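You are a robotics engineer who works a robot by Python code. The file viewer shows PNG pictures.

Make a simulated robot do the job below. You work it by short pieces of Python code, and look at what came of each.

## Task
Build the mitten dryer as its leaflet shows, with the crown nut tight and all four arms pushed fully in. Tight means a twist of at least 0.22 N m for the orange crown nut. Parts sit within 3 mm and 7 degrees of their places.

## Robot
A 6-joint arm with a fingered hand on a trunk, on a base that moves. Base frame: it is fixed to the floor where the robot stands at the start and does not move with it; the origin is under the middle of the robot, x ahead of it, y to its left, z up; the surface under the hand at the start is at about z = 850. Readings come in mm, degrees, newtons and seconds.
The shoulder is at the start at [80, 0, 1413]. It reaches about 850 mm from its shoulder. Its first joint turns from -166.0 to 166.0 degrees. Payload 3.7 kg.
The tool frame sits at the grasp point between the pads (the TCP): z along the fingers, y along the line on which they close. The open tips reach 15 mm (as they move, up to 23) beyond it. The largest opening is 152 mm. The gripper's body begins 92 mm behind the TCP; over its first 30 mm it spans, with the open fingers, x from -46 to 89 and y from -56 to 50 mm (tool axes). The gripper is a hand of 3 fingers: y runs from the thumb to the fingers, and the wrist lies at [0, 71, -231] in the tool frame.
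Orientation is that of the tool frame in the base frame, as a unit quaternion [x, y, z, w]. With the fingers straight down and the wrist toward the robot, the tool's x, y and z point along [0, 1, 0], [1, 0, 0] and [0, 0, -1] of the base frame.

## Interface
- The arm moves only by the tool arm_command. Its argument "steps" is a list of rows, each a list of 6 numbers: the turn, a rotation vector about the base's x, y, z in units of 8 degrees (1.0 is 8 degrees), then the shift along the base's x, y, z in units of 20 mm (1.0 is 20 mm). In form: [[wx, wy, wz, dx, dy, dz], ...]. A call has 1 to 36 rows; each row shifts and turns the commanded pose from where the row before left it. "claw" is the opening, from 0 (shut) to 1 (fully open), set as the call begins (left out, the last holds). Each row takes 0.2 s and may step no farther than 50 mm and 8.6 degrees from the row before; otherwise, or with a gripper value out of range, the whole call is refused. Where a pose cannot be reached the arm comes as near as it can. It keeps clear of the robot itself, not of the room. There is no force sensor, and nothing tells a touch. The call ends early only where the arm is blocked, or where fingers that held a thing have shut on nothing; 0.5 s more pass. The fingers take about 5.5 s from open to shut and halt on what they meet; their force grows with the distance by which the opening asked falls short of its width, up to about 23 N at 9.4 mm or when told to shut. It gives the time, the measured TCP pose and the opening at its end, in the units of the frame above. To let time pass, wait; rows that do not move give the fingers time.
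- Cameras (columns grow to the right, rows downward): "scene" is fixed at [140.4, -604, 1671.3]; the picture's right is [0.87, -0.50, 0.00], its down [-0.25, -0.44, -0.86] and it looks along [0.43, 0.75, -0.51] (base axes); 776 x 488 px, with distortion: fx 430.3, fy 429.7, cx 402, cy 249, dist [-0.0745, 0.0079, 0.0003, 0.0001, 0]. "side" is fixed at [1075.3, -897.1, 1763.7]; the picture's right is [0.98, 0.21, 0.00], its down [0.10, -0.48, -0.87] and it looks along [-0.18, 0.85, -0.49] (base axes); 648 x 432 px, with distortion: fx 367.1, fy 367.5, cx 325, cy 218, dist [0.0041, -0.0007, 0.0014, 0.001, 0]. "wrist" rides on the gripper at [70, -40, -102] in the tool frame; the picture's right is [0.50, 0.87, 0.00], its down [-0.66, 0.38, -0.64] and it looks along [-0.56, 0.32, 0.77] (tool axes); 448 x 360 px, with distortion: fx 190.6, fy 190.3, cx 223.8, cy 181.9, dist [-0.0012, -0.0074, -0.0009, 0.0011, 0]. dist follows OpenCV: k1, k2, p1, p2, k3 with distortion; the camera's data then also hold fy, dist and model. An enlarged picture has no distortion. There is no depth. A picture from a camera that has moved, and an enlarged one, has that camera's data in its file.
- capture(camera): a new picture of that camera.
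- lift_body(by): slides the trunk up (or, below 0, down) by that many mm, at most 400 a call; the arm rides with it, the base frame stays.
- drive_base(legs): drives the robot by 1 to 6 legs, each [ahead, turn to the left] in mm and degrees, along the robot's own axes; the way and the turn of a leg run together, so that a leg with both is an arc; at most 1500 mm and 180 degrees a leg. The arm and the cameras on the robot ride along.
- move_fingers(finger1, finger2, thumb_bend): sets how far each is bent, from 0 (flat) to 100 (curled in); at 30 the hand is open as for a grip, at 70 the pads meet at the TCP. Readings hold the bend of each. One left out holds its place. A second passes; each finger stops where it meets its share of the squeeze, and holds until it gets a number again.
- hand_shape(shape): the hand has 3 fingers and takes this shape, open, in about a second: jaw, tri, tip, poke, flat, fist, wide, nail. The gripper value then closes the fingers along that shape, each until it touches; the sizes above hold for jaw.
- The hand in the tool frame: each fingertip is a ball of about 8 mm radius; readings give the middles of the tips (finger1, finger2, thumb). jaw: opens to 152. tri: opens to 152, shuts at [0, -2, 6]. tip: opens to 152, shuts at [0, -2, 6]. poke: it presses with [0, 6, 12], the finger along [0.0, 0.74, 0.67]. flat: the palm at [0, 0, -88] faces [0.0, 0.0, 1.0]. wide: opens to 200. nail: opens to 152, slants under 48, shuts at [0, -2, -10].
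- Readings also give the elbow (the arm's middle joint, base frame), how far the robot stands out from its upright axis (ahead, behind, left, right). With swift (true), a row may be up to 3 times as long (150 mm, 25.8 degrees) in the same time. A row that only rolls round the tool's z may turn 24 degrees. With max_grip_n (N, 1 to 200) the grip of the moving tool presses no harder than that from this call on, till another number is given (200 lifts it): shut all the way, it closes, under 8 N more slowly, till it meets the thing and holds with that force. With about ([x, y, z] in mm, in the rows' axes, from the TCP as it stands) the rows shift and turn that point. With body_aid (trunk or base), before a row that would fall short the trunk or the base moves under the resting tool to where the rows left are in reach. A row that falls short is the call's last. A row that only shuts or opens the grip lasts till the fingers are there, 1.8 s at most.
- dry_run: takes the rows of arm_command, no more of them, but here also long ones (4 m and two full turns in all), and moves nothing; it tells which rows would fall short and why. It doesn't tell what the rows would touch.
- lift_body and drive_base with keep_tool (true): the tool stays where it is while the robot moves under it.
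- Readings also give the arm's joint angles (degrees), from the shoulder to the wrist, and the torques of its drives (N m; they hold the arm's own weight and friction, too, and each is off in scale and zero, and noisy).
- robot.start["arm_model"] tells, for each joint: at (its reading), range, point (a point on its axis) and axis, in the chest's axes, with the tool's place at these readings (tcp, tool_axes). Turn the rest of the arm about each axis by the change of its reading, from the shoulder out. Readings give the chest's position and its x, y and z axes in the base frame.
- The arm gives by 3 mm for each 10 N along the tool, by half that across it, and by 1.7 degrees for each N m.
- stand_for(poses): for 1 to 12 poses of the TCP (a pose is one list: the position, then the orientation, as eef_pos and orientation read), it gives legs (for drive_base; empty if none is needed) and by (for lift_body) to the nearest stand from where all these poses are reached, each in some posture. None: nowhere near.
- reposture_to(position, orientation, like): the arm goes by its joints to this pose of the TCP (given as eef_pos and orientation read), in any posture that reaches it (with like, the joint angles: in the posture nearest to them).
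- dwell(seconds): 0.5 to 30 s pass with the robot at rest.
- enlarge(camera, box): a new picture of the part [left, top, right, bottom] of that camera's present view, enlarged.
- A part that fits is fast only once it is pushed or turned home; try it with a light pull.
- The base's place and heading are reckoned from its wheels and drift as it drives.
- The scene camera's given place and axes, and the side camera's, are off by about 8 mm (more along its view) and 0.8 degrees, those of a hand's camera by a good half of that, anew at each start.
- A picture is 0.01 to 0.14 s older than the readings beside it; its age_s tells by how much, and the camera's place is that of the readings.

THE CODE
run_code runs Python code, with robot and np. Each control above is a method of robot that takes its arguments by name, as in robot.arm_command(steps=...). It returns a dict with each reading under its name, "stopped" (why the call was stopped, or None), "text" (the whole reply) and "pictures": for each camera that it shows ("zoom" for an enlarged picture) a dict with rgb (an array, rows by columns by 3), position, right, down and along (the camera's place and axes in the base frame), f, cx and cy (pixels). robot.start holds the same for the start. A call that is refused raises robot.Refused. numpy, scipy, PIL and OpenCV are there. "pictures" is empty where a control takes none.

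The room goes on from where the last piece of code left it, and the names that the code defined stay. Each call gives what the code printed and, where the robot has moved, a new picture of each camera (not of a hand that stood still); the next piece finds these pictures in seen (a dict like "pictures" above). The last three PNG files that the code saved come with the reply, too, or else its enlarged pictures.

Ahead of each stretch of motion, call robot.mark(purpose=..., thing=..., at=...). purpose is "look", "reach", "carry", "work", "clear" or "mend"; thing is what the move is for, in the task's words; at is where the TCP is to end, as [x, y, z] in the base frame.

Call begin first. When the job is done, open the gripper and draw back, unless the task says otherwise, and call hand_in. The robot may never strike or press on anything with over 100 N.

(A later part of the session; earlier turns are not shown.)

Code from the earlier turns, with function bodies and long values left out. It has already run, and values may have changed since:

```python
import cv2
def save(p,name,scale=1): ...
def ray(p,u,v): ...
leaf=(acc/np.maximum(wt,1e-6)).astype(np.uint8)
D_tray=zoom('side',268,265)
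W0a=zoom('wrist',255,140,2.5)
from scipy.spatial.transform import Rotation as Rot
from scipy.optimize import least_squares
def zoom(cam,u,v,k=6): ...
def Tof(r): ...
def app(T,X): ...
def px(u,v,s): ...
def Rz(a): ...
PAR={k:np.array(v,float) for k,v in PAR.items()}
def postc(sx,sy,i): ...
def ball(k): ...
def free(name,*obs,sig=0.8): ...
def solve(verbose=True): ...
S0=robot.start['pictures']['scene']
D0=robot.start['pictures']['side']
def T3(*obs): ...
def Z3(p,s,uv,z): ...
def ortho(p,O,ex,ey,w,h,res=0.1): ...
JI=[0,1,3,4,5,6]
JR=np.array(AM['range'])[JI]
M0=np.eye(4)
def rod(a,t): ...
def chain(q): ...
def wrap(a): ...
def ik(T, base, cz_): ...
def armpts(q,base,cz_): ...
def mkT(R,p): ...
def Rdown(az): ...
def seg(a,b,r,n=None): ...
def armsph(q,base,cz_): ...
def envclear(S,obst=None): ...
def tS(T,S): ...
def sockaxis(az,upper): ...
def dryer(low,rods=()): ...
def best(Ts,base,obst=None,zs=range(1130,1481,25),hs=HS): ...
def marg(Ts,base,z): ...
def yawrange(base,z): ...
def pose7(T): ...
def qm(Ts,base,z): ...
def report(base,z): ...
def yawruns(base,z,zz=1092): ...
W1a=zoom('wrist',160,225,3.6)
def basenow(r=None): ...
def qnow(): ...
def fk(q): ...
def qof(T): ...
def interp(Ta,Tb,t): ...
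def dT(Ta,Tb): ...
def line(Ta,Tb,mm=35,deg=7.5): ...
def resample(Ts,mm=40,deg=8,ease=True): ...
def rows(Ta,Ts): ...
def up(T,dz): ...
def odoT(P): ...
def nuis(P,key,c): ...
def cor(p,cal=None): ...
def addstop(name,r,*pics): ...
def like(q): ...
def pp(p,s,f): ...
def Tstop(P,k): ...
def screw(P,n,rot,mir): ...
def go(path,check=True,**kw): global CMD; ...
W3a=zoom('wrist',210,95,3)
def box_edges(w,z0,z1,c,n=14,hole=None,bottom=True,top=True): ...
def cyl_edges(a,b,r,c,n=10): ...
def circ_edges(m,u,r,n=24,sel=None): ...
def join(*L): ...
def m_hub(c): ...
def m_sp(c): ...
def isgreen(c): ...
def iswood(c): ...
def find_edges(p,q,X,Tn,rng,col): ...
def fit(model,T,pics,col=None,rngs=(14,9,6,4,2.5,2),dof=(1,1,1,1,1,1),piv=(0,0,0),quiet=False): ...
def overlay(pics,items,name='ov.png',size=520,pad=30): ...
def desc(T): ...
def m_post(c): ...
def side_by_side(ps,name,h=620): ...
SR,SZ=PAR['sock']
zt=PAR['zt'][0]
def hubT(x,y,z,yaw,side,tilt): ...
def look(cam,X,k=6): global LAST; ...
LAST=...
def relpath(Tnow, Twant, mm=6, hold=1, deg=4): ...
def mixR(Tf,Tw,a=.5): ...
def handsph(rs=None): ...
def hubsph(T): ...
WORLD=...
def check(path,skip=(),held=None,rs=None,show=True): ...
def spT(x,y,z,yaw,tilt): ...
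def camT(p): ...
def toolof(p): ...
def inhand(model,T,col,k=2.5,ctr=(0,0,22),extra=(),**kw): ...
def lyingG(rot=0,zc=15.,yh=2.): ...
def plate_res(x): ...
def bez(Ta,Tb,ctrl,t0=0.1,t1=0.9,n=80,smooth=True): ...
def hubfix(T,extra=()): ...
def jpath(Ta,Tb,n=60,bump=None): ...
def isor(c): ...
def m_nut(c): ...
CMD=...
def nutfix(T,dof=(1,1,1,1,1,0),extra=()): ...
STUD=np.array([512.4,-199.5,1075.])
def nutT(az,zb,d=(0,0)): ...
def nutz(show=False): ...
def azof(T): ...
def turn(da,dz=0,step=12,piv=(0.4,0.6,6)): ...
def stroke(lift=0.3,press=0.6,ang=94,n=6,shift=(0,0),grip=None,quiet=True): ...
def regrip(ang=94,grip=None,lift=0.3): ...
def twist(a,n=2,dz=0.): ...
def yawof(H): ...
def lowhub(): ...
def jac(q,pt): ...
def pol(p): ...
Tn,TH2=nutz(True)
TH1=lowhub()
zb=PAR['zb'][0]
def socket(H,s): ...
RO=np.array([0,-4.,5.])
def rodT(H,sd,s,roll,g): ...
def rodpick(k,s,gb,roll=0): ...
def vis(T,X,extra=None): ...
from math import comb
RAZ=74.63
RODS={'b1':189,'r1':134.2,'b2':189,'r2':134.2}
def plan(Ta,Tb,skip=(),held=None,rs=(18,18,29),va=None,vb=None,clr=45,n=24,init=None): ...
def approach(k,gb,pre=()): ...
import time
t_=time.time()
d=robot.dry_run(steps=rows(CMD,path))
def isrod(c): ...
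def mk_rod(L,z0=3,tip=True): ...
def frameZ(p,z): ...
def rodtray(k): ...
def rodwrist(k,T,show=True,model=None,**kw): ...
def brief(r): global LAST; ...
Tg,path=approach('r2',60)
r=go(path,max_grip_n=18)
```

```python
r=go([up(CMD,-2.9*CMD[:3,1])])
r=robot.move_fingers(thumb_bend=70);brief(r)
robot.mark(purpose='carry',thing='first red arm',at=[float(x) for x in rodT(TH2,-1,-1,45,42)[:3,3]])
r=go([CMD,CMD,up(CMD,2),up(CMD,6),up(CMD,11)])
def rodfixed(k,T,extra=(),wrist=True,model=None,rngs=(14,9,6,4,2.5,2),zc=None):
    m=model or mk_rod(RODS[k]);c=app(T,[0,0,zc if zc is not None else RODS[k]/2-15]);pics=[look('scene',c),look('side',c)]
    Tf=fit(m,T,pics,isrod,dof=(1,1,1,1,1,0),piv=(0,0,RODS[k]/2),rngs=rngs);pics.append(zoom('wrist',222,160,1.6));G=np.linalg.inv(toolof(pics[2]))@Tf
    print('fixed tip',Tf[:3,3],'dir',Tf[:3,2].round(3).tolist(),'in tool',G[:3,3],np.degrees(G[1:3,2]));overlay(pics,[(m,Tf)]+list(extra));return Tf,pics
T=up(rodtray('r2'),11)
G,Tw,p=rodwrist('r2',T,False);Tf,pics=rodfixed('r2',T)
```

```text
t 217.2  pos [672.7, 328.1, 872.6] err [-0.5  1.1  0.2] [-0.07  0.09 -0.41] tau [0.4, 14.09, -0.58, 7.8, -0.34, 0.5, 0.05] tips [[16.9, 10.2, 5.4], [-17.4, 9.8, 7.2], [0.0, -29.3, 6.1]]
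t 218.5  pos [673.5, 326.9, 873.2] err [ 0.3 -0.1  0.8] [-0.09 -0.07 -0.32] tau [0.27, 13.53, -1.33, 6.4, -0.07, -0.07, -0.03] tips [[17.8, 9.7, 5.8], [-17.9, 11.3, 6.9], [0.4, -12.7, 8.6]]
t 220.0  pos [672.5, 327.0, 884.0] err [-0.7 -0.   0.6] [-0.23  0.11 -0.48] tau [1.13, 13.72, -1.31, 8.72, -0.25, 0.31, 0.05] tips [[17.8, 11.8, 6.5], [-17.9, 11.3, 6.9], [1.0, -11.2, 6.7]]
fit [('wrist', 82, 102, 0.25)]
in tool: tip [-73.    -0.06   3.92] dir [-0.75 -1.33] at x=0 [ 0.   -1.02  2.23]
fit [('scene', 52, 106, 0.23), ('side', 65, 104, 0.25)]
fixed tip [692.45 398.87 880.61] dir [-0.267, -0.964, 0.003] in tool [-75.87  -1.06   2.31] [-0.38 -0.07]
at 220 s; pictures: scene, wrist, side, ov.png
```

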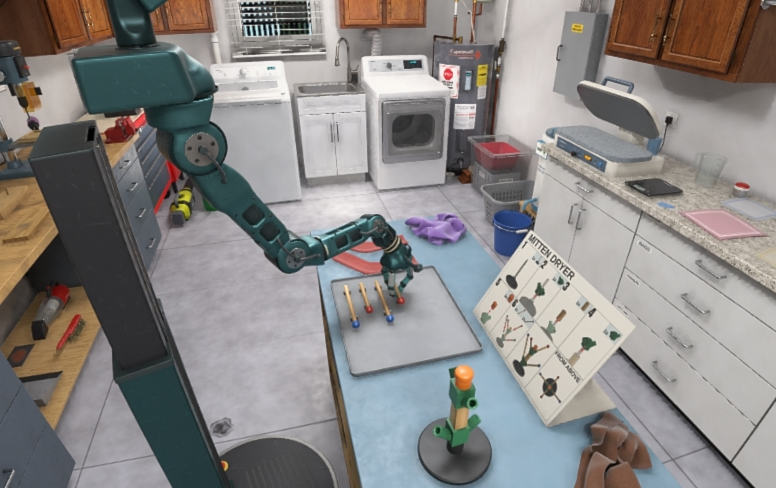

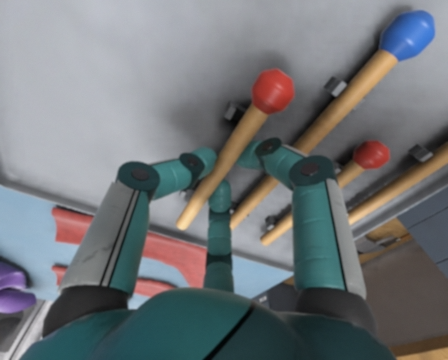

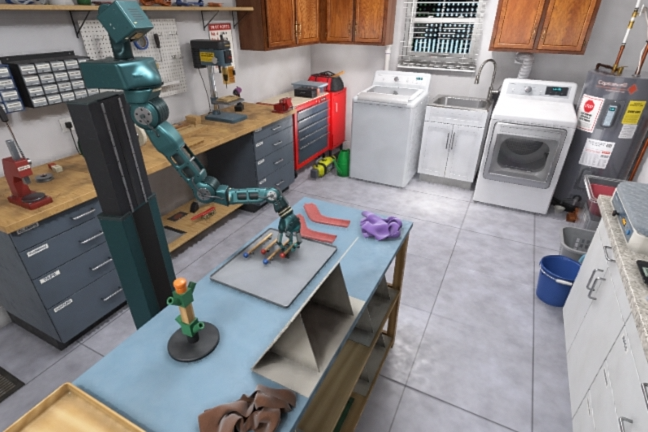

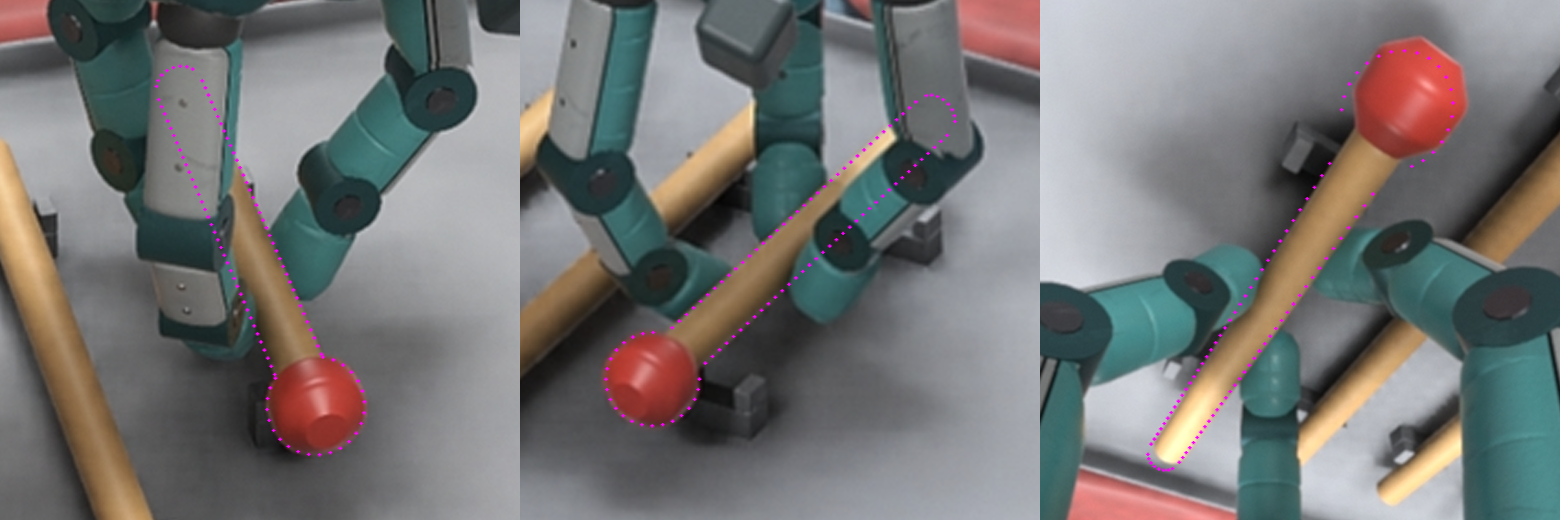

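```python
def alignT(Tnom,G,m,a,d):
    # adjust nominal tool pose so that the held rod (G) lies on the socket axis with its tip d outside the mouth
    z=Tnom[:3,:3]@G[:3,2];w=np.cross(z,a);R=Rot.from_rotvec(w/max(np.linalg.norm(w),1e-12)*np.arcsin(np.linalg.norm(w))).as_matrix()@Tnom[:3,:3]
    return mkT(R,m+d*a-R@G[:3,3])
def rodsph(k,G): return tS(G,np.vstack([seg([0,0,4],[0,0,RODS[k]],6.5,14),[[0,0,RODS[k],11.5]]]))
def carrypath(k,H,sd,roll,G,**kw):
    m,a=socket(H,sd);Tn_=rodT(H,sd,-1,roll,80);Tq=alignT(Tn_,G,m,a,30)
    T1=up(CMD,14)
    path=resample([CMD]+plan(T1,Tq,skip=[k],held=rodsph(k,G),rs=(21,21,12),**kw),mm=42,deg=8.3)+[alignT(Tn_,G,m,a,d) for d in (20,12,8,7)]
    o=check(path,skip=[k],held=rodsph(k,G));print(len(path),np.array([T[:3,3] for T in path]).round().astype(int).tolist());return path
Gw0=G;Gc=interp(np.linalg.inv(CMD)@Tf,G,.3)
path=carrypath('r2',TH2,-1,52,Gc)
d=robot.dry_run(steps=rows(CMD,path[:36]));print(d['text'])
```

```text
[(23, 30, 'b2'), (24, 36, 'b2'), (26, 42, 'b2'), (28, 42, 'b2'), (30, 41, 'b2'), (32, 44, 'b2'), (35, 49, 'b2'), (35, 57, 'b2'), (33, 68, 'b2'), (30, 81, 'b2'), (27, 96, 'b2'), (25, 113, 'b2'), (23, 132, 'b2'), (21, 122, 'hub2'), (19, 107, 'hub2'), (17, 96, 'hub2'), (16, 85, 'nut'), (15, 77, 'nut'), (14, 72, 'nut'), (14, 71, 'hub2'), (13, 66, 'hub2'), (13, 62, 'hub2'), (14, 61, 'hub2'), (15, 57, 'nut'), (16, 50, 'nut'), (17, 46, 'nut'), (19, 45, 'nut'), (21, 46, 'nut'), (23, 45, 'nut'), (25, 45, 'nut'), (28, 45, 'nut'), (30, 46, 'nut'), (33, 45, 'nut'), (36, 42, 'nut'), (39, 40, 'nut'), (42, 33, 'hub2'), (45, 26, 'hub2'), (47, 22, 'hub2'), (48, 21, 'hub2'), (48, 11, 'hub2'), (49, 3, 'hub2'), (49, -1, 'hub2'), (49, -2, 'hub2')]
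43 [[673, 326, 898], [676, 316, 905], [678, 301, 914], [679, 287, 924], [678, 272, 934], [676, 258, 944], [674, 243, 955], [671, 229, 967], [668, 215, 979], [665, 200, 992], [662, 185, 1006], [660, 170, 1020], [657, 154, 1034], [654, 137, 1049], [651, 119, 1063], [648, 100, 1078], [645, 80, 1093], [642, 59, 1107], [639, 37, 1120], [635, 15, 1133], [631, -8, 1146], [626, -32, 1157], [621, -56, 1167], [616, -79, 1176], [609, -103, 1183], [603, -126, 1189], [595, -148, 1194], [588, -169, 1197], [580, -189, 1198], [572, -208, 1198], [563, -225, 1196], [554, -241, 1192], [544, -256, 1186], [534, -269, 1179], [523, -281, 1171], [512, -292, 1160], [499, -302, 1148], [488, -309, 1138], [482, -312, 1133], [484, -305, 1126], [485, -300, 1120], [486, -297, 1117], [486, -297, 1116]]
every row is in reach
fingertips at the last pose, as now bent (base frame): [[507.0, -312.0, 1170.0], [511.0, -294.0, 1139.0], [524.0, -290.0, 1163.0]]
at 220 s; pictures: scene, wrist, side
```

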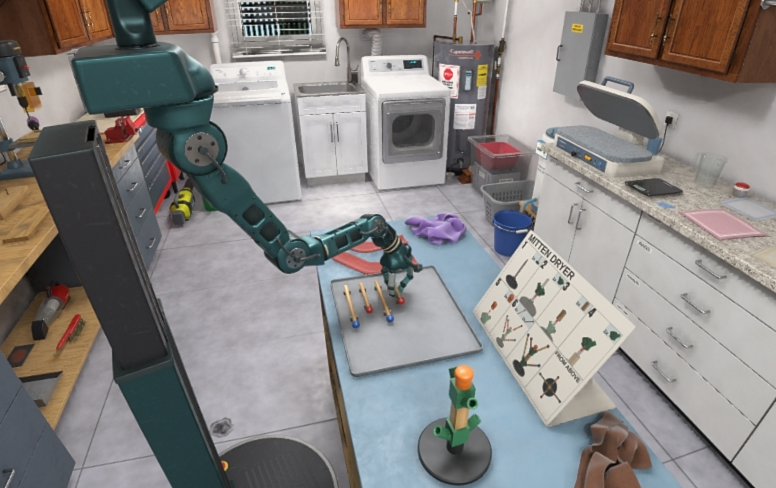

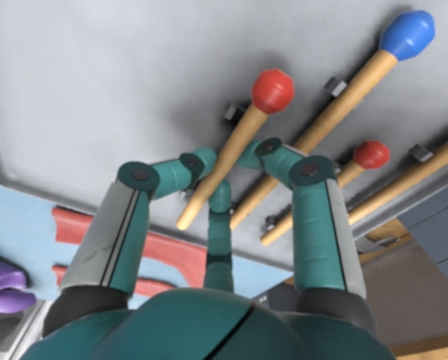

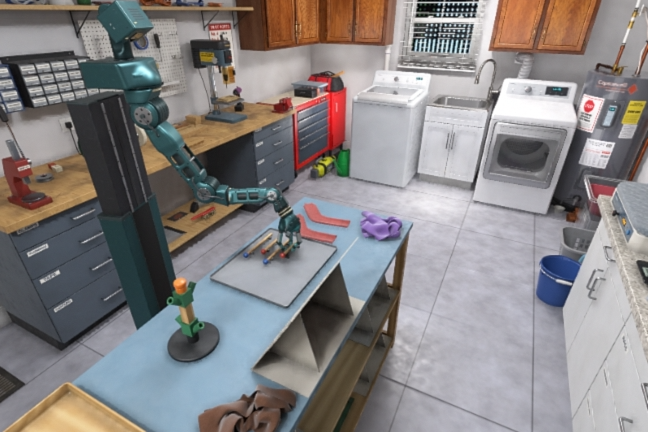

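```python
def sockerr(Tf,H,sd):
    m,a=socket(H,sd);t=H[:3,1];u=np.cross(a,t)*sd;d=Tf[:3,3]-m
    print('tip out %.1f  side %.2f up %.2f | angle side %.2f up %.2f'%(d@a,d@t,d@u,np.degrees(Tf[:3,2]@t),np.degrees(Tf[:3,2]@u)));return d@a
r=go(path[:7])
G,Tw,p=rodwrist('r2',Tof(LAST)@Gw0,False)
if np.linalg.norm(G[:3,3]-Gw0[:3,3])<2:
    r=go(path[7:])
    G,Tw,p=rodwrist('r2',Tof(LAST)@Gw0,False)
    Tf,pics=rodfixed('r2',Tof(LAST)@Gc,extra=[(m_hub,TH2)],zc=35);sockerr(Tf,TH2,-1)
```

```text
t 222.4  pos [673.4, 243.0, 953.9] err [-0.7 -0.3 -1.2] [0.05 0.13 0.14] tau [1.02, 14.56, -0.41, 7.34, 0.47, 0.36, 0.05] tips [[17.8, 11.8, 6.5], [-17.9, 11.3, 6.9], [1.0, -11.2, 6.7]]
fit [('wrist', 83, 102, 0.26)]
in tool: tip [-73.15   0.15   3.88] dir [-0.27  0.11] at x=0 [ 0.   -0.2   4.02]
t 230.4  pos [487.1, -297.0, 1117.7] err [ 0.8 -0.4  1.3] [ 0.14  0.09 -0.14] tau [0.36, 15.85, -0.38, 8.1, 1.14, 0.26, -0.02] tips [[17.8, 11.8, 6.5], [-17.9, 11.3, 6.9], [-0.3, -10.1, 6.7]]
fit [('wrist', 86, 102, 0.2)]
in tool: tip [-73.05  -0.08   3.64] dir [-0.14 -0.1 ] at x=0 [ 0.   -0.26  3.51]
fit [('scene', 64, 110, 0.27), ('side', 69, 106, 0.38)]
fixed tip [ 500.25 -247.76 1064.55] dir [-0.173, -0.685, 0.707] in tool [-73.72  -0.27   3.31] [-0.26 -0.55]
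tip out 8.4  side 0.32 up 1.04 | angle side -0.02 up -0.16
at 230 s; pictures: scene, wrist, side, ov.png
```

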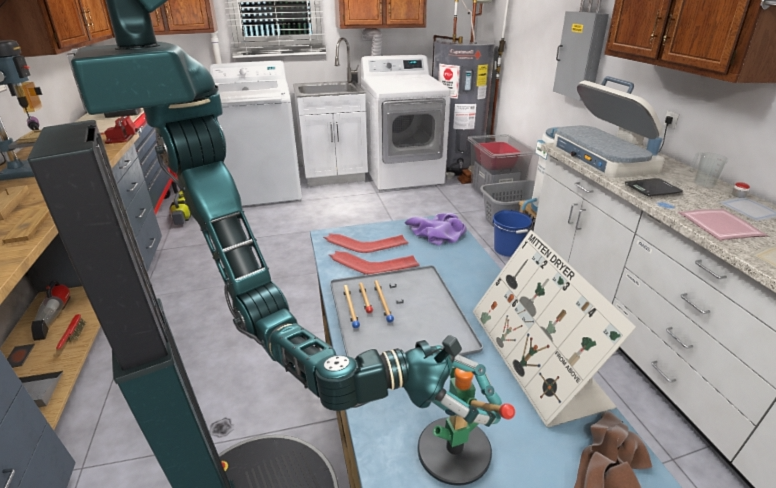

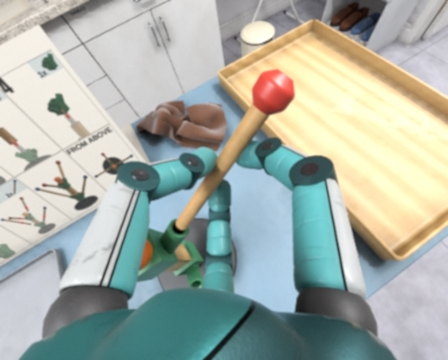

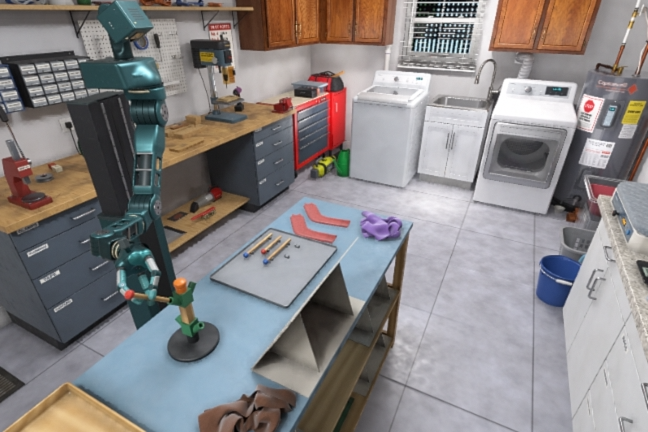

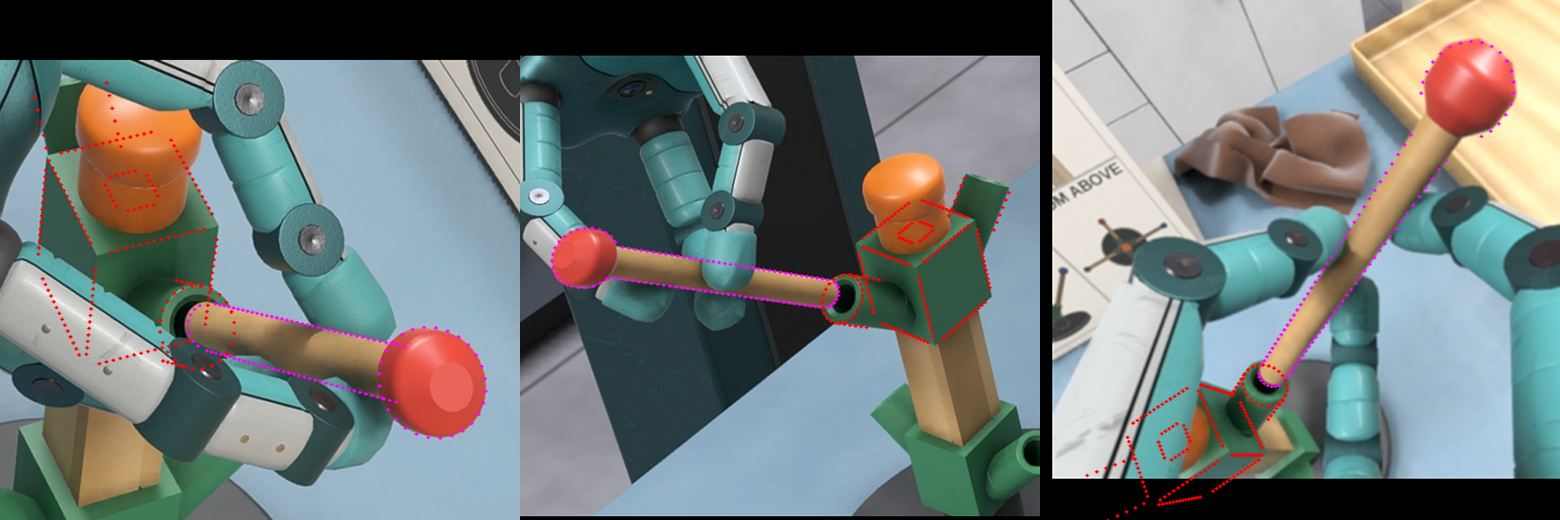

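```python
def force(tau0):
    Jt=jac(qnow(),CMD[:3,3]);dtau=np.array(LAST['joint torques'])[JI]-tau0;sg=np.array([.8,.8,.5,.25,.15,.08])
    Aw=np.vstack([Jt/sg[:,None],np.diag([1/30,1/30,1/30,1/.3,1/.3,1/.3])]);return np.linalg.lstsq(Aw,np.r_[dtau/sg,np.zeros(6)],rcond=None)[0][:3]
def insert1(k,Tf,H,sd,depth=14):
    m,a=socket(H,sd);Gc=np.linalg.inv(CMD)@Tf;d0=(Tf[:3,3]-m)@a
    ds=np.r_[min(d0-1,4.5),np.linspace(1.5,-depth,int(depth/3.2)+2)]
    return go([alignT(CMD,Gc,m,a,d) for d in ds])
def rodstate(k,H,sd,depth,tau0):
    m,a=socket(H,sd);c=m+30*a;pics=[look('scene',c),look('side',c)]
    Hn=fit(m_hub,H,pics,isgreen,rngs=(6,4,2.5,2),quiet=True);print('hub',desc(Hn));m,a=socket(Hn,sd)
    mod=mk_rod(RODS[k],depth+8,False)
    Tf,pics=rodfixed(k,frameZ(m-depth*a,a),extra=[(m_hub,Hn)],model=mod,zc=RODS[k]*.6,rngs=(9,6,4,2.5,2));d=sockerr(Tf,Hn,sd)
    if tau0 is not None: F=force(tau0);print('force',F.round(1),'push %.1f'%(-F@a))
    return Tf,Hn,-d
tau0=np.array(LAST['joint torques'])[JI]
robot.mark(purpose='work',thing='first red arm',at=[float(x) for x in CMD[:3,3]-38*socket(TH2,-1)[1]])
r=insert1('r2',Tf,TH2,-1,16)
Tf,Hn,dep=rodstate('r2',TH2,-1,16,tau0)
```

```text
t 232.3  pos [489.8, -280.5, 1098.3] err [-0.9  0.  -0.2] [ 0.3   0.06 -0.13] tau [0.65, 15.55, -1.31, 7.88, 1.23, 0.2, -0.09] tips [[19.3, 10.4, 5.3], [-19.5, 11.1, 7.0], [-0.3, -10.1, 6.7]]
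hub pos [ 512.94 -199.78 1015.47] yaw 76.33 lean(x,y) [-0.27  0.31]
fit [('scene', 59, 90, 0.3), ('side', 69, 85, 0.51)]
fixed tip [ 504.94 -231.72 1045.95] dir [-0.177, -0.685, 0.706] in tool [-74.43  -0.67   2.88] [ 0.07 -0.75]
tip out -16.4  side 0.05 up -0.13 | angle side 0.36 up -0.29
force [-0.6  0.5 -0.2] push 0.4
at 232 s; pictures: scene, wrist, side, ov.png
```

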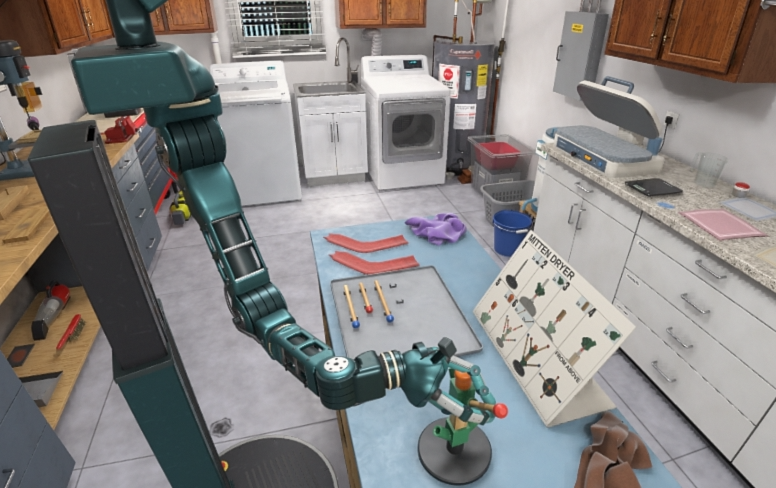

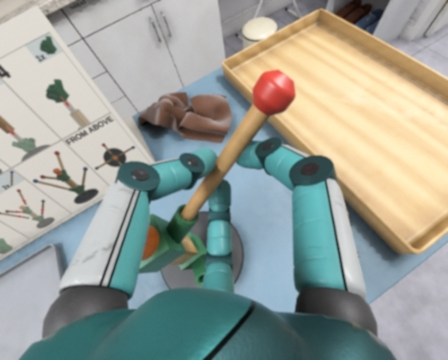

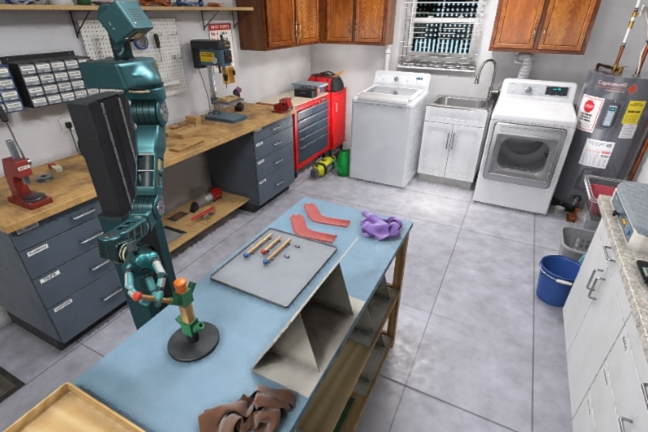

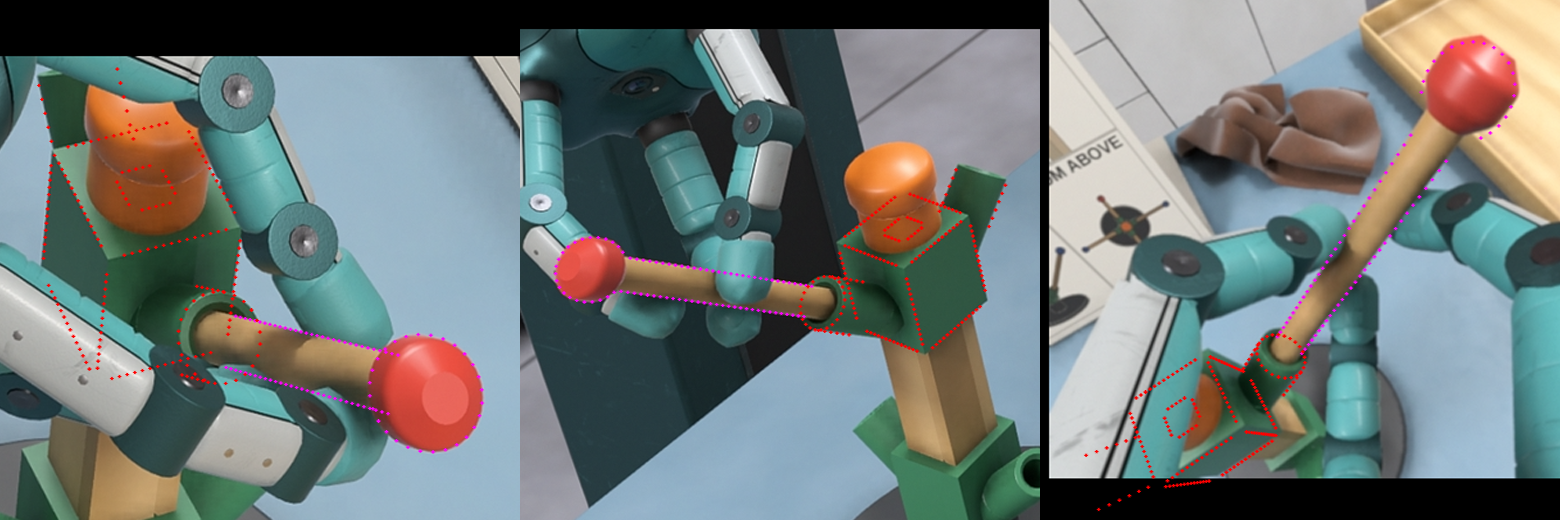

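```python
def push(H,sd,d,mm=3):
    return go(line(CMD,up(CMD,-d*socket(H,sd)[1]),mm))
cmd=dep
for d in (9.5,3,3,2.5):
    r=push(TH2,-1,d);cmd+=d
    Tf,Hn,dep=rodstate('r2',TH2,-1,dep+d*.7,tau0);print('cmd',cmd,'depth',dep)
    if cmd-dep>2.2 or r['stopped']: break
```

```text
t 233.4  pos [491.9, -273.6, 1093.1] err [-0.4  0.4  1.3] [ 0.3   0.06 -0.13] tau [-0.46, 15.73, -1.61, 8.24, 1.36, 0.26, -0.17] tips [[19.3, 10.4, 5.3], [-19.5, 11.1, 7.0], [-0.3, -10.1, 6.7]]
hub pos [ 512.99 -199.9  1015.66] yaw 76.40 lean(x,y) [-0.34  0.42]
fit [('scene', 55, 86, 0.28), ('side', 62, 81, 0.5)]
fixed tip [ 507.27 -224.76 1039.41] dir [-0.18, -0.683, 0.708] in tool [-75.05   0.41   3.32] [-0.04 -0.92]
tip out -26.4  side -0.46 up 0.35 | angle side 0.52 up -0.25
force [ 1.7 -0.4 -0.1] push 0.1
cmd 25.854280549845154 depth 26.36504526765878
t 234.6  pos [493.2, -271.3, 1090.2] err [0.4 0.7 0.5] [ 0.16 -0.01 -0.25] tau [-0.89, 13.92, -1.05, 7.24, 1.23, -0.39, 0.1] tips [[16.8, 9.5, 8.3], [-16.3, 10.3, 6.0], [0.4, -11.4, 8.0]]
hub pos [ 513.04 -199.95 1015.54] yaw 76.45 lean(x,y) [-0.39  0.46]
fit [('scene', 49, 82, 0.34), ('side', 50, 77, 0.52)]
fixed tip [ 507.74 -222.93 1037.74] dir [-0.177, -0.687, 0.705] in tool [-73.58  -2.43   2.65] [ 0.2  -0.56]
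tip out -28.8  side -0.41 up 0.61 | angle side 0.32 up -0.51
force [ 1.   2.5 -1.7] push 3.1
cmd 28.854280549845154 depth 28.820990032150338
t 235.3  pos [494.7, -271.4, 1088.6] err [ 1.4 -1.5  1.1] [ 0.23  0.13 -0.19] tau [-0.39, 12.25, -1.06, 6.8, 1.36, -0.62, 0.27] tips [[20.0, 11.0, 5.6], [-18.3, 10.5, 6.9], [0.0, -8.9, 6.0]]
hub pos [ 512.97 -199.85 1015.48] yaw 76.26 lean(x,y) [-0.33  0.4 ]
fit [('scene', 51, 82, 0.32), ('side', 56, 77, 0.47)]
fixed tip [ 508.04 -223.66 1037.25] dir [-0.204, -0.667, 0.717] in tool [-70.95  -0.59   1.87] [ 0.46 -2.54]
tip out -28.6  side -1.01 up -0.18 | angle side 1.98 up 0.55
force [-1.4  5.3 -2.2] push 4.9
cmd 31.854280549845154 depth 28.624864407424663
at 235 s; pictures: scene, wrist, side, ov.png
```

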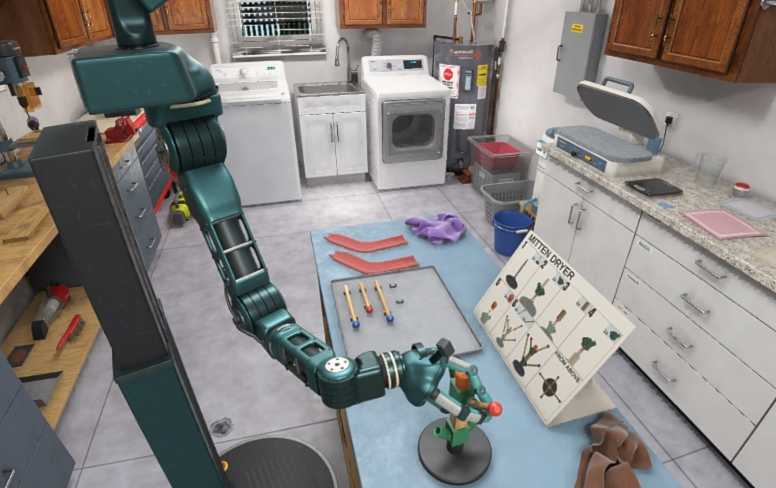

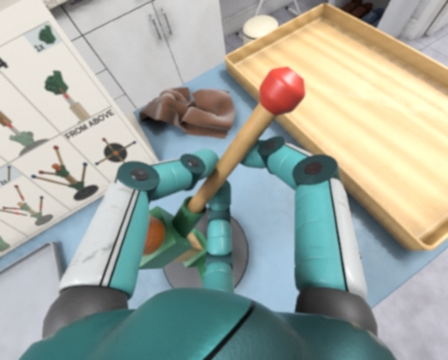

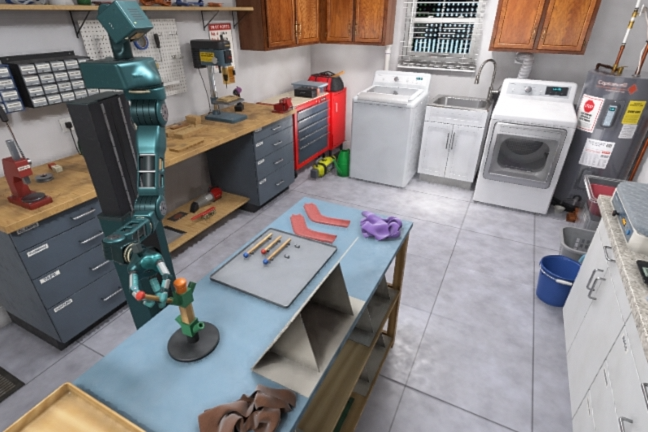

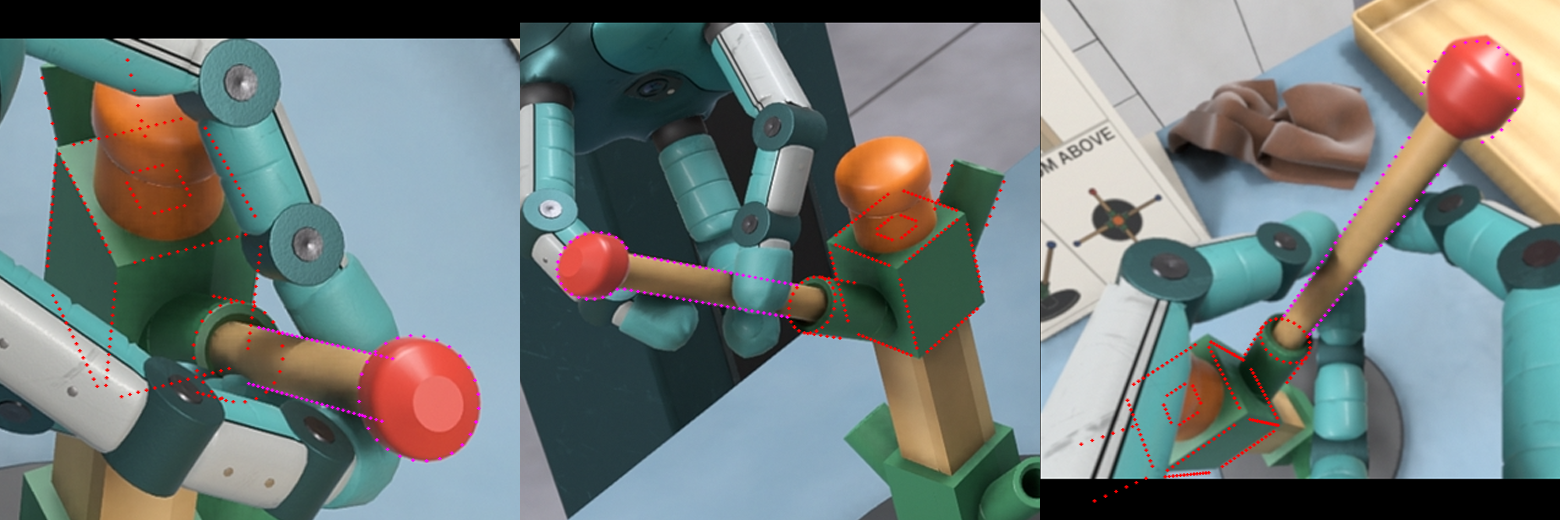

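```python
def bore_hit(p,s,uv,H,sd,rb):
    m,a=socket(H,sd);o,d=ray(cor(p),*px(*uv,s));oo=(o-m)-a*((o-m)@a);dd=d-a*(d@a)
    t=np.roots([dd@dd,2*oo@dd,oo@oo-rb*rb]).real.max();return -((o+t*d-m)@a)
A=PAR['A'];HA=fit(m_hub,mkT(Rz(A[2]),[A[0],A[1],zt]),[W3a],isgreen,rngs=(4,2.5,2));m,a=socket(HA,-1)
t=HA[:3,1];u=np.cross(a,t)
ims=[]
for dd in (2,24,27,30,33):
    im=ortho(W3a,m-dd*a,t,u,24,24,0.07);im=np.clip((im/255.)**.5*330,0,255).astype(np.uint8).copy();cv2.circle(im,(171,171),int(6.2/.07),(255,0,255),1);ims.append(im)
save(np.hstack(ims),'a.png')
for rb in (6.0,6.2,6.4): print(rb,[round(bore_hit(W3a,3,uv,HA,-1,rb),1) for uv in [(833,345),(820,292),(818,395)]])
save(leaf[790:1110,1260:1660],'b.png',3)
```

```text
fit [('wrist', 126, 154, 0.19)]
6.0 [np.float64(27.8), np.float64(28.5), np.float64(27.1)]
6.2 [np.float64(29.4), np.float64(30.2), np.float64(29.1)]
6.4 [np.float64(31.1), np.float64(32.0), np.float64(31.1)]
at 235 s; pictures: a.png, b.png
```

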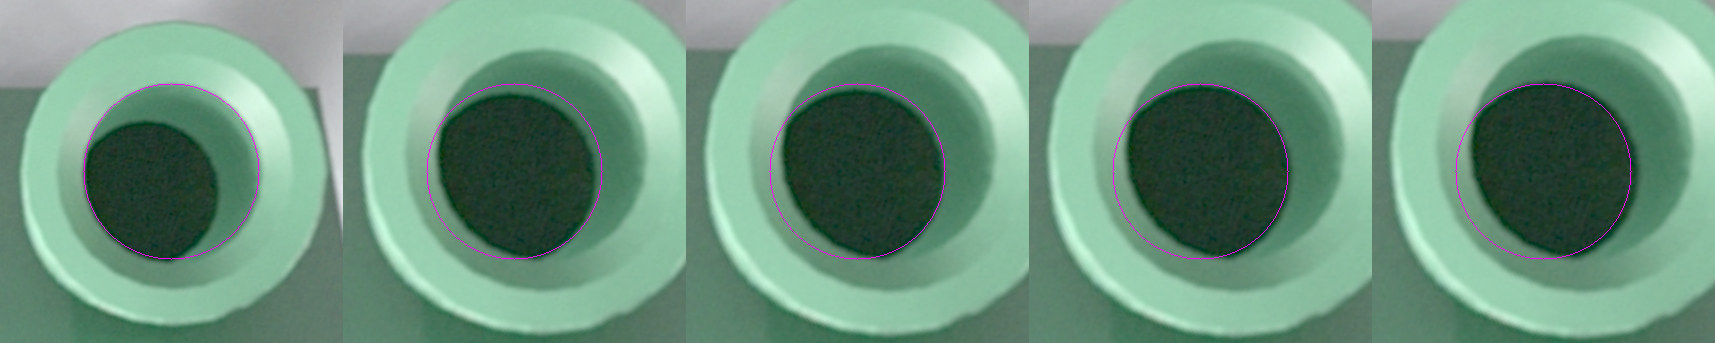

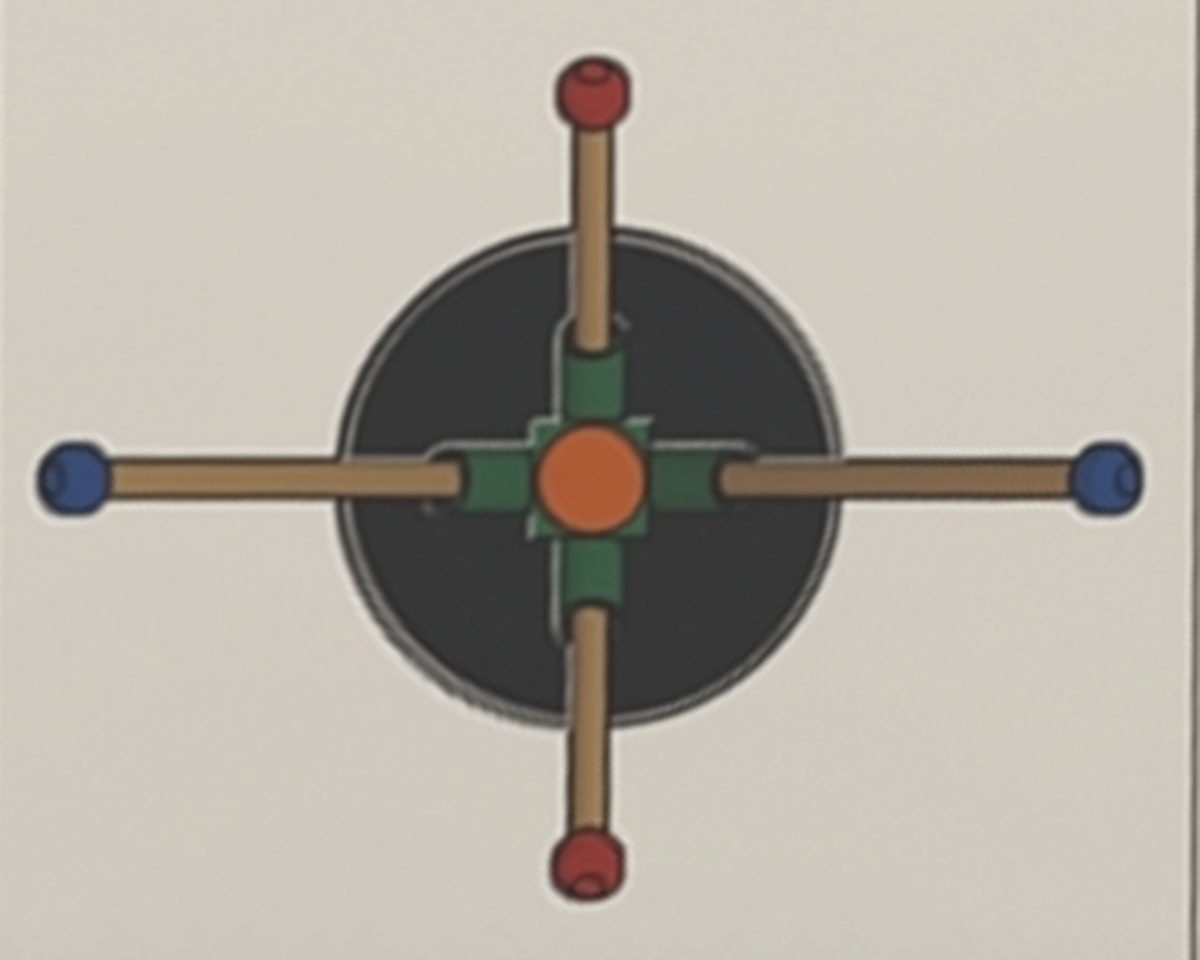

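```python
r=robot.move_fingers(thumb_bend=75);brief(r)
Tf,Hn,dep=rodstate('r2',TH2,-1,dep,tau0)
r=push(TH2,-1,2.4,1.2)
Tf,Hn,dep=rodstate('r2',TH2,-1,dep,tau0)
```

```text
t 236.3  pos [494.5, -271.9, 1088.1] err [ 1.2 -2.   0.6] [ 0.3   0.06 -0.13] tau [0.62, 12.89, -0.71, 7.27, 1.32, -0.72, 0.16] tips [[15.8, 8.9, 7.2], [-17.4, 9.8, 6.3], [-0.4, -6.2, 4.0]]
hub pos [ 511.97 -200.02 1015.5 ] yaw 74.52 lean(x,y) [-0.3  0.4]
fit [('scene', 52, 82, 0.36), ('side', 43, 76, 0.24)]
fixed tip [ 505.82 -223.19 1037.51] dir [-0.222, -0.663, 0.715] in tool [-71.9    0.4    0.02] [ 1.25 -3.43]
tip out -28.7  side -0.42 up 0.23 | angle side 1.85 up 0.42
force [-3.9  6.5 -0.7] push 4.2
t 236.9  pos [494.3, -271.0, 1086.3] err [ 0.5 -2.7  0.5] [ 0.17  0.19 -0.05] tau [-0.48, 11.37, -0.92, 6.12, 1.26, -0.9, 0.27] tips [[16.2, 9.8, 6.4], [-16.1, 8.8, 6.0], [-0.4, -6.2, 4.0]]
hub pos [ 511.76 -199.74 1015.55] yaw 73.86 lean(x,y) [-0.3  0.5]
fit [('scene', 50, 82, 0.42), ('side', 41, 76, 0.29)]
fixed tip [ 504.83 -222.68 1037.71] dir [-0.225, -0.661, 0.716] in tool [-69.31   0.6   -1.12] [ 1.35 -3.5 ]
tip out -28.6  side 0.12 up 0.30 | angle side 1.58 up 0.34
force [-1.5  6.1 -3.4] push 6.3
at 237 s; pictures: scene, wrist, side, ov.png
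```

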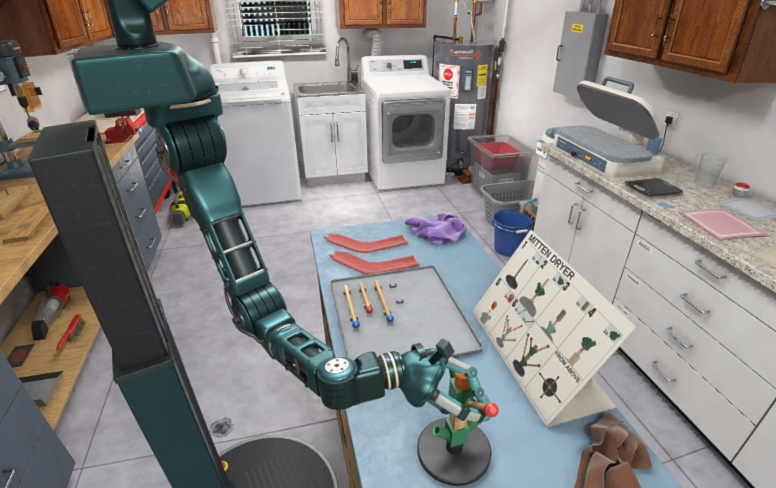

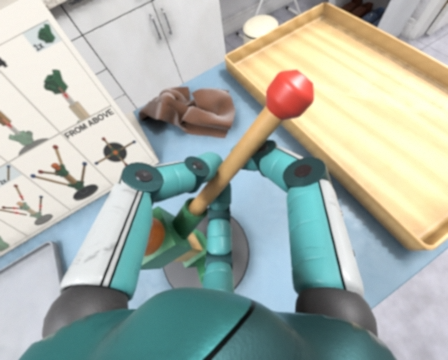

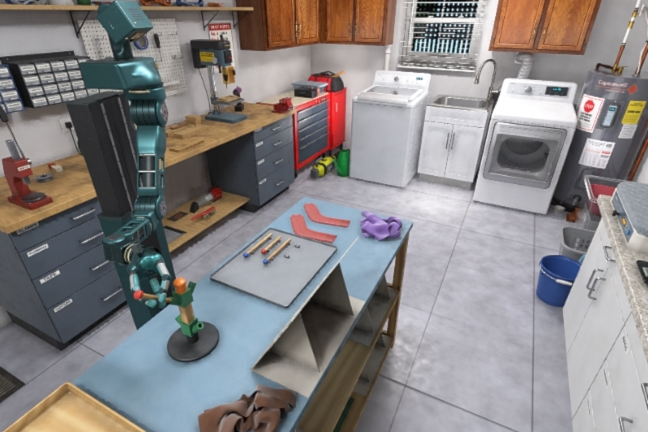

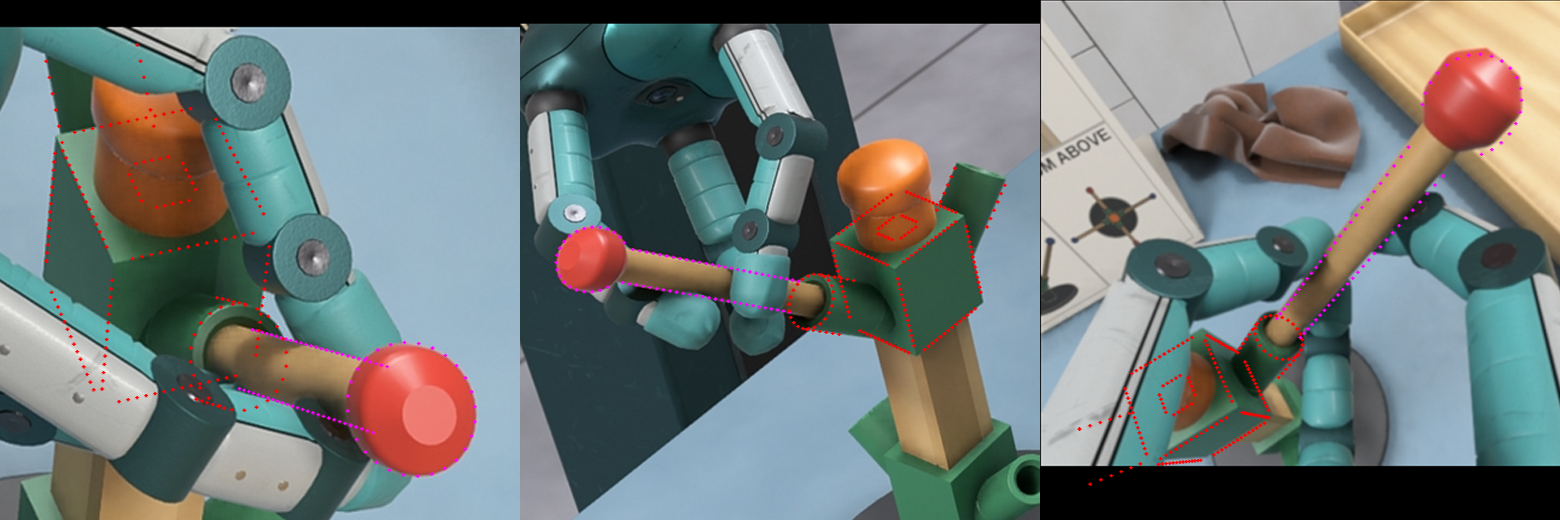

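```python
L=lowhub()
r=robot.move_fingers(thumb_bend=72);brief(r)
Tf,Hn,dep=rodstate('r2',Hn,-1,dep,tau0)
r=push(Hn,-1,-3.5,1.2)
Tf,Hn,dep=rodstate('r2',Hn,-1,dep-1,tau0);L=lowhub()
```

```text
low pos [ 511.07 -199.56  900.08] yaw -12.89 lean(x,y) [0.14 0.29]
t 238.1  pos [493.7, -269.8, 1084.2] err [-0.1 -1.5 -1.6] [ 0.38  0.06 -0.  ] tau [1.29, 13.33, -0.56, 7.7, 1.18, -0.52, 0.06] tips [[19.8, 10.5, 6.0], [-18.8, 11.5, 6.4], [-0.2, -4.6, 5.8]]
hub pos [ 511.62 -199.92 1015.41] yaw 73.72 lean(x,y) [-0.33  0.45]
fit [('scene', 54, 82, 0.33), ('side', 39, 76, 0.41)]
fixed tip [ 504.69 -222.85 1037.69] dir [-0.229, -0.663, 0.712] in tool [-67.76   0.7   -0.4 ] [ 1.51 -3.52]
tip out -28.5  side 0.05 up 0.41 | angle side 1.60 up 0.14
force [-5.2  6.2  0.1] push 3.1
t 238.8  pos [493.5, -269.8, 1084.5] err [ 0.5  0.9 -3.8] [0.5  0.27 0.05] tau [1.7, 15.13, -0.56, 9.55, 1.55, 0.06, -0.14] tips [[14.0, 8.1, 7.5], [-14.9, 9.4, 7.2], [-0.1, -7.2, 3.8]]
hub pos [ 511.56 -199.97 1015.44] yaw 73.67 lean(x,y) [-0.32  0.5 ]
fit [('scene', 57, 84, 0.26), ('side', 47, 78, 0.24)]
fixed tip [ 504.66 -223.32 1037.65] dir [-0.224, -0.653, 0.723] in tool [-68.1   -0.75  -0.07] [ 0.86 -4.3 ]
tip out -28.3  side -0.11 up 0.06 | angle side 1.50 up 0.98
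force [-5.8  5.3  3.5] push -0.1
    low pos [ 510.93 -199.63  900.05] yaw -13.20 lean(x,y) [0.12 0.2 ]
at 239 s; pictures: scene, wrist, side, ov.png
```

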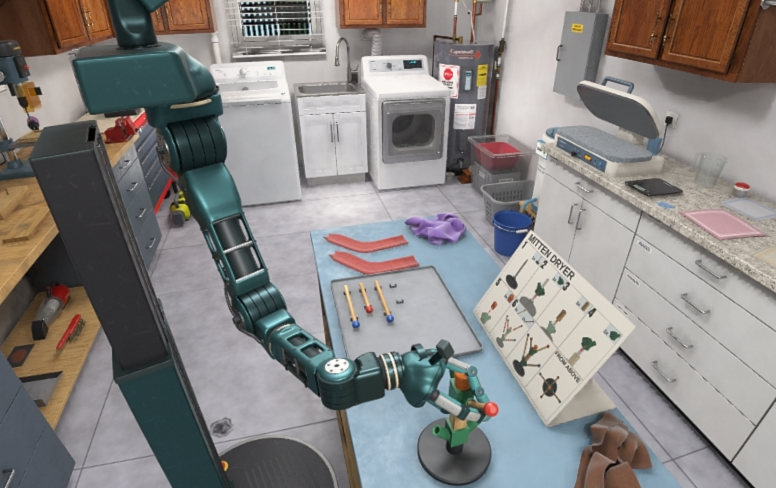

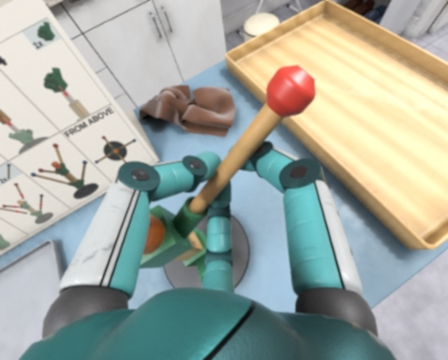

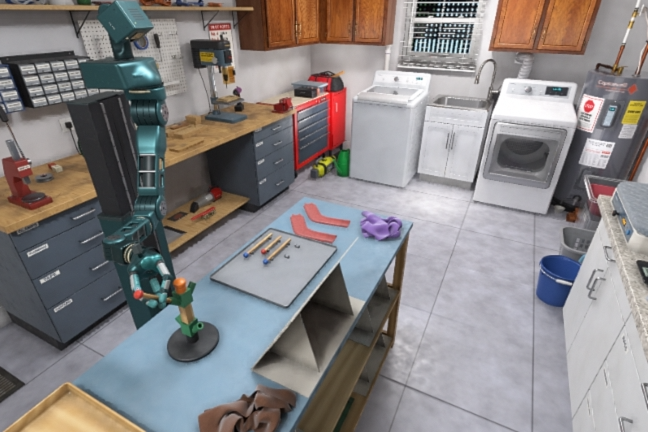

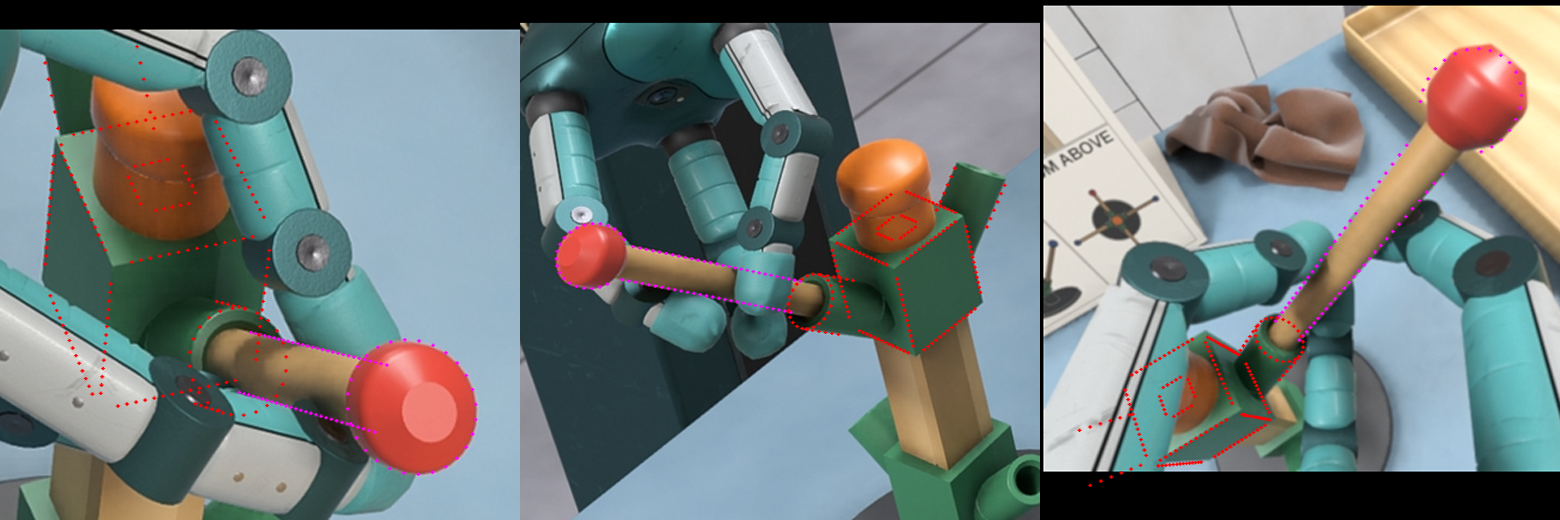

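```python
robot.mark(purpose='clear',thing='first red arm',at=[float(x) for x in CMD[:3,3]-30*CMD[:3,2]])
r=robot.move_fingers(thumb_bend=58);brief(r)
r=go([up(CMD,4*CMD[:3,1]),up(CMD,7*CMD[:3,1])])
Tf,Hn,dep=rodstate('r2',Hn,-1,dep,tau0);L=lowhub()
```

```text
t 240.1  pos [493.0, -270.5, 1086.0] err [-0.   0.2 -2.3] [ 0.36  0.06 -0.2 ] tau [-0.82, 16.94, -0.91, 8.73, 1.98, -0.1, -0.08] tips [[18.4, 9.6, 6.1], [-16.0, 8.9, 7.4], [-0.2, -29.8, 5.1]]
t 241.1  pos [487.1, -272.3, 1083.9] err [-0.8  1.1 -0.5] [ 0.37  0.   -0.07] tau [0.62, 15.75, -0.6, 8.36, 1.28, 0.01, 0.03] tips [[17.1, 9.6, 5.8], [-17.5, 9.9, 5.9], [-0.2, -29.8, 5.1]]
hub pos [ 511.17 -200.03 1015.42] yaw 73.54 lean(x,y) [-0.16  0.42]
fit [('scene', 56, 82, 0.33), ('side', 56, 77, 0.49)]
fixed tip [ 504.53 -223.48 1038.24] dir [-0.224, -0.691, 0.687] in tool [-70.22  -7.5    0.87] [ 2.82 -1.77]
tip out -27.8  side -0.38 up 0.49 | angle side 0.92 up -1.97
force [-1.5  2.   1.1] push 0.3
    low pos [ 510.69 -199.73  900.01] yaw -13.45 lean(x,y) [0.11 0.2 ]
at 241 s; pictures: scene, wrist, side, ov.png
```

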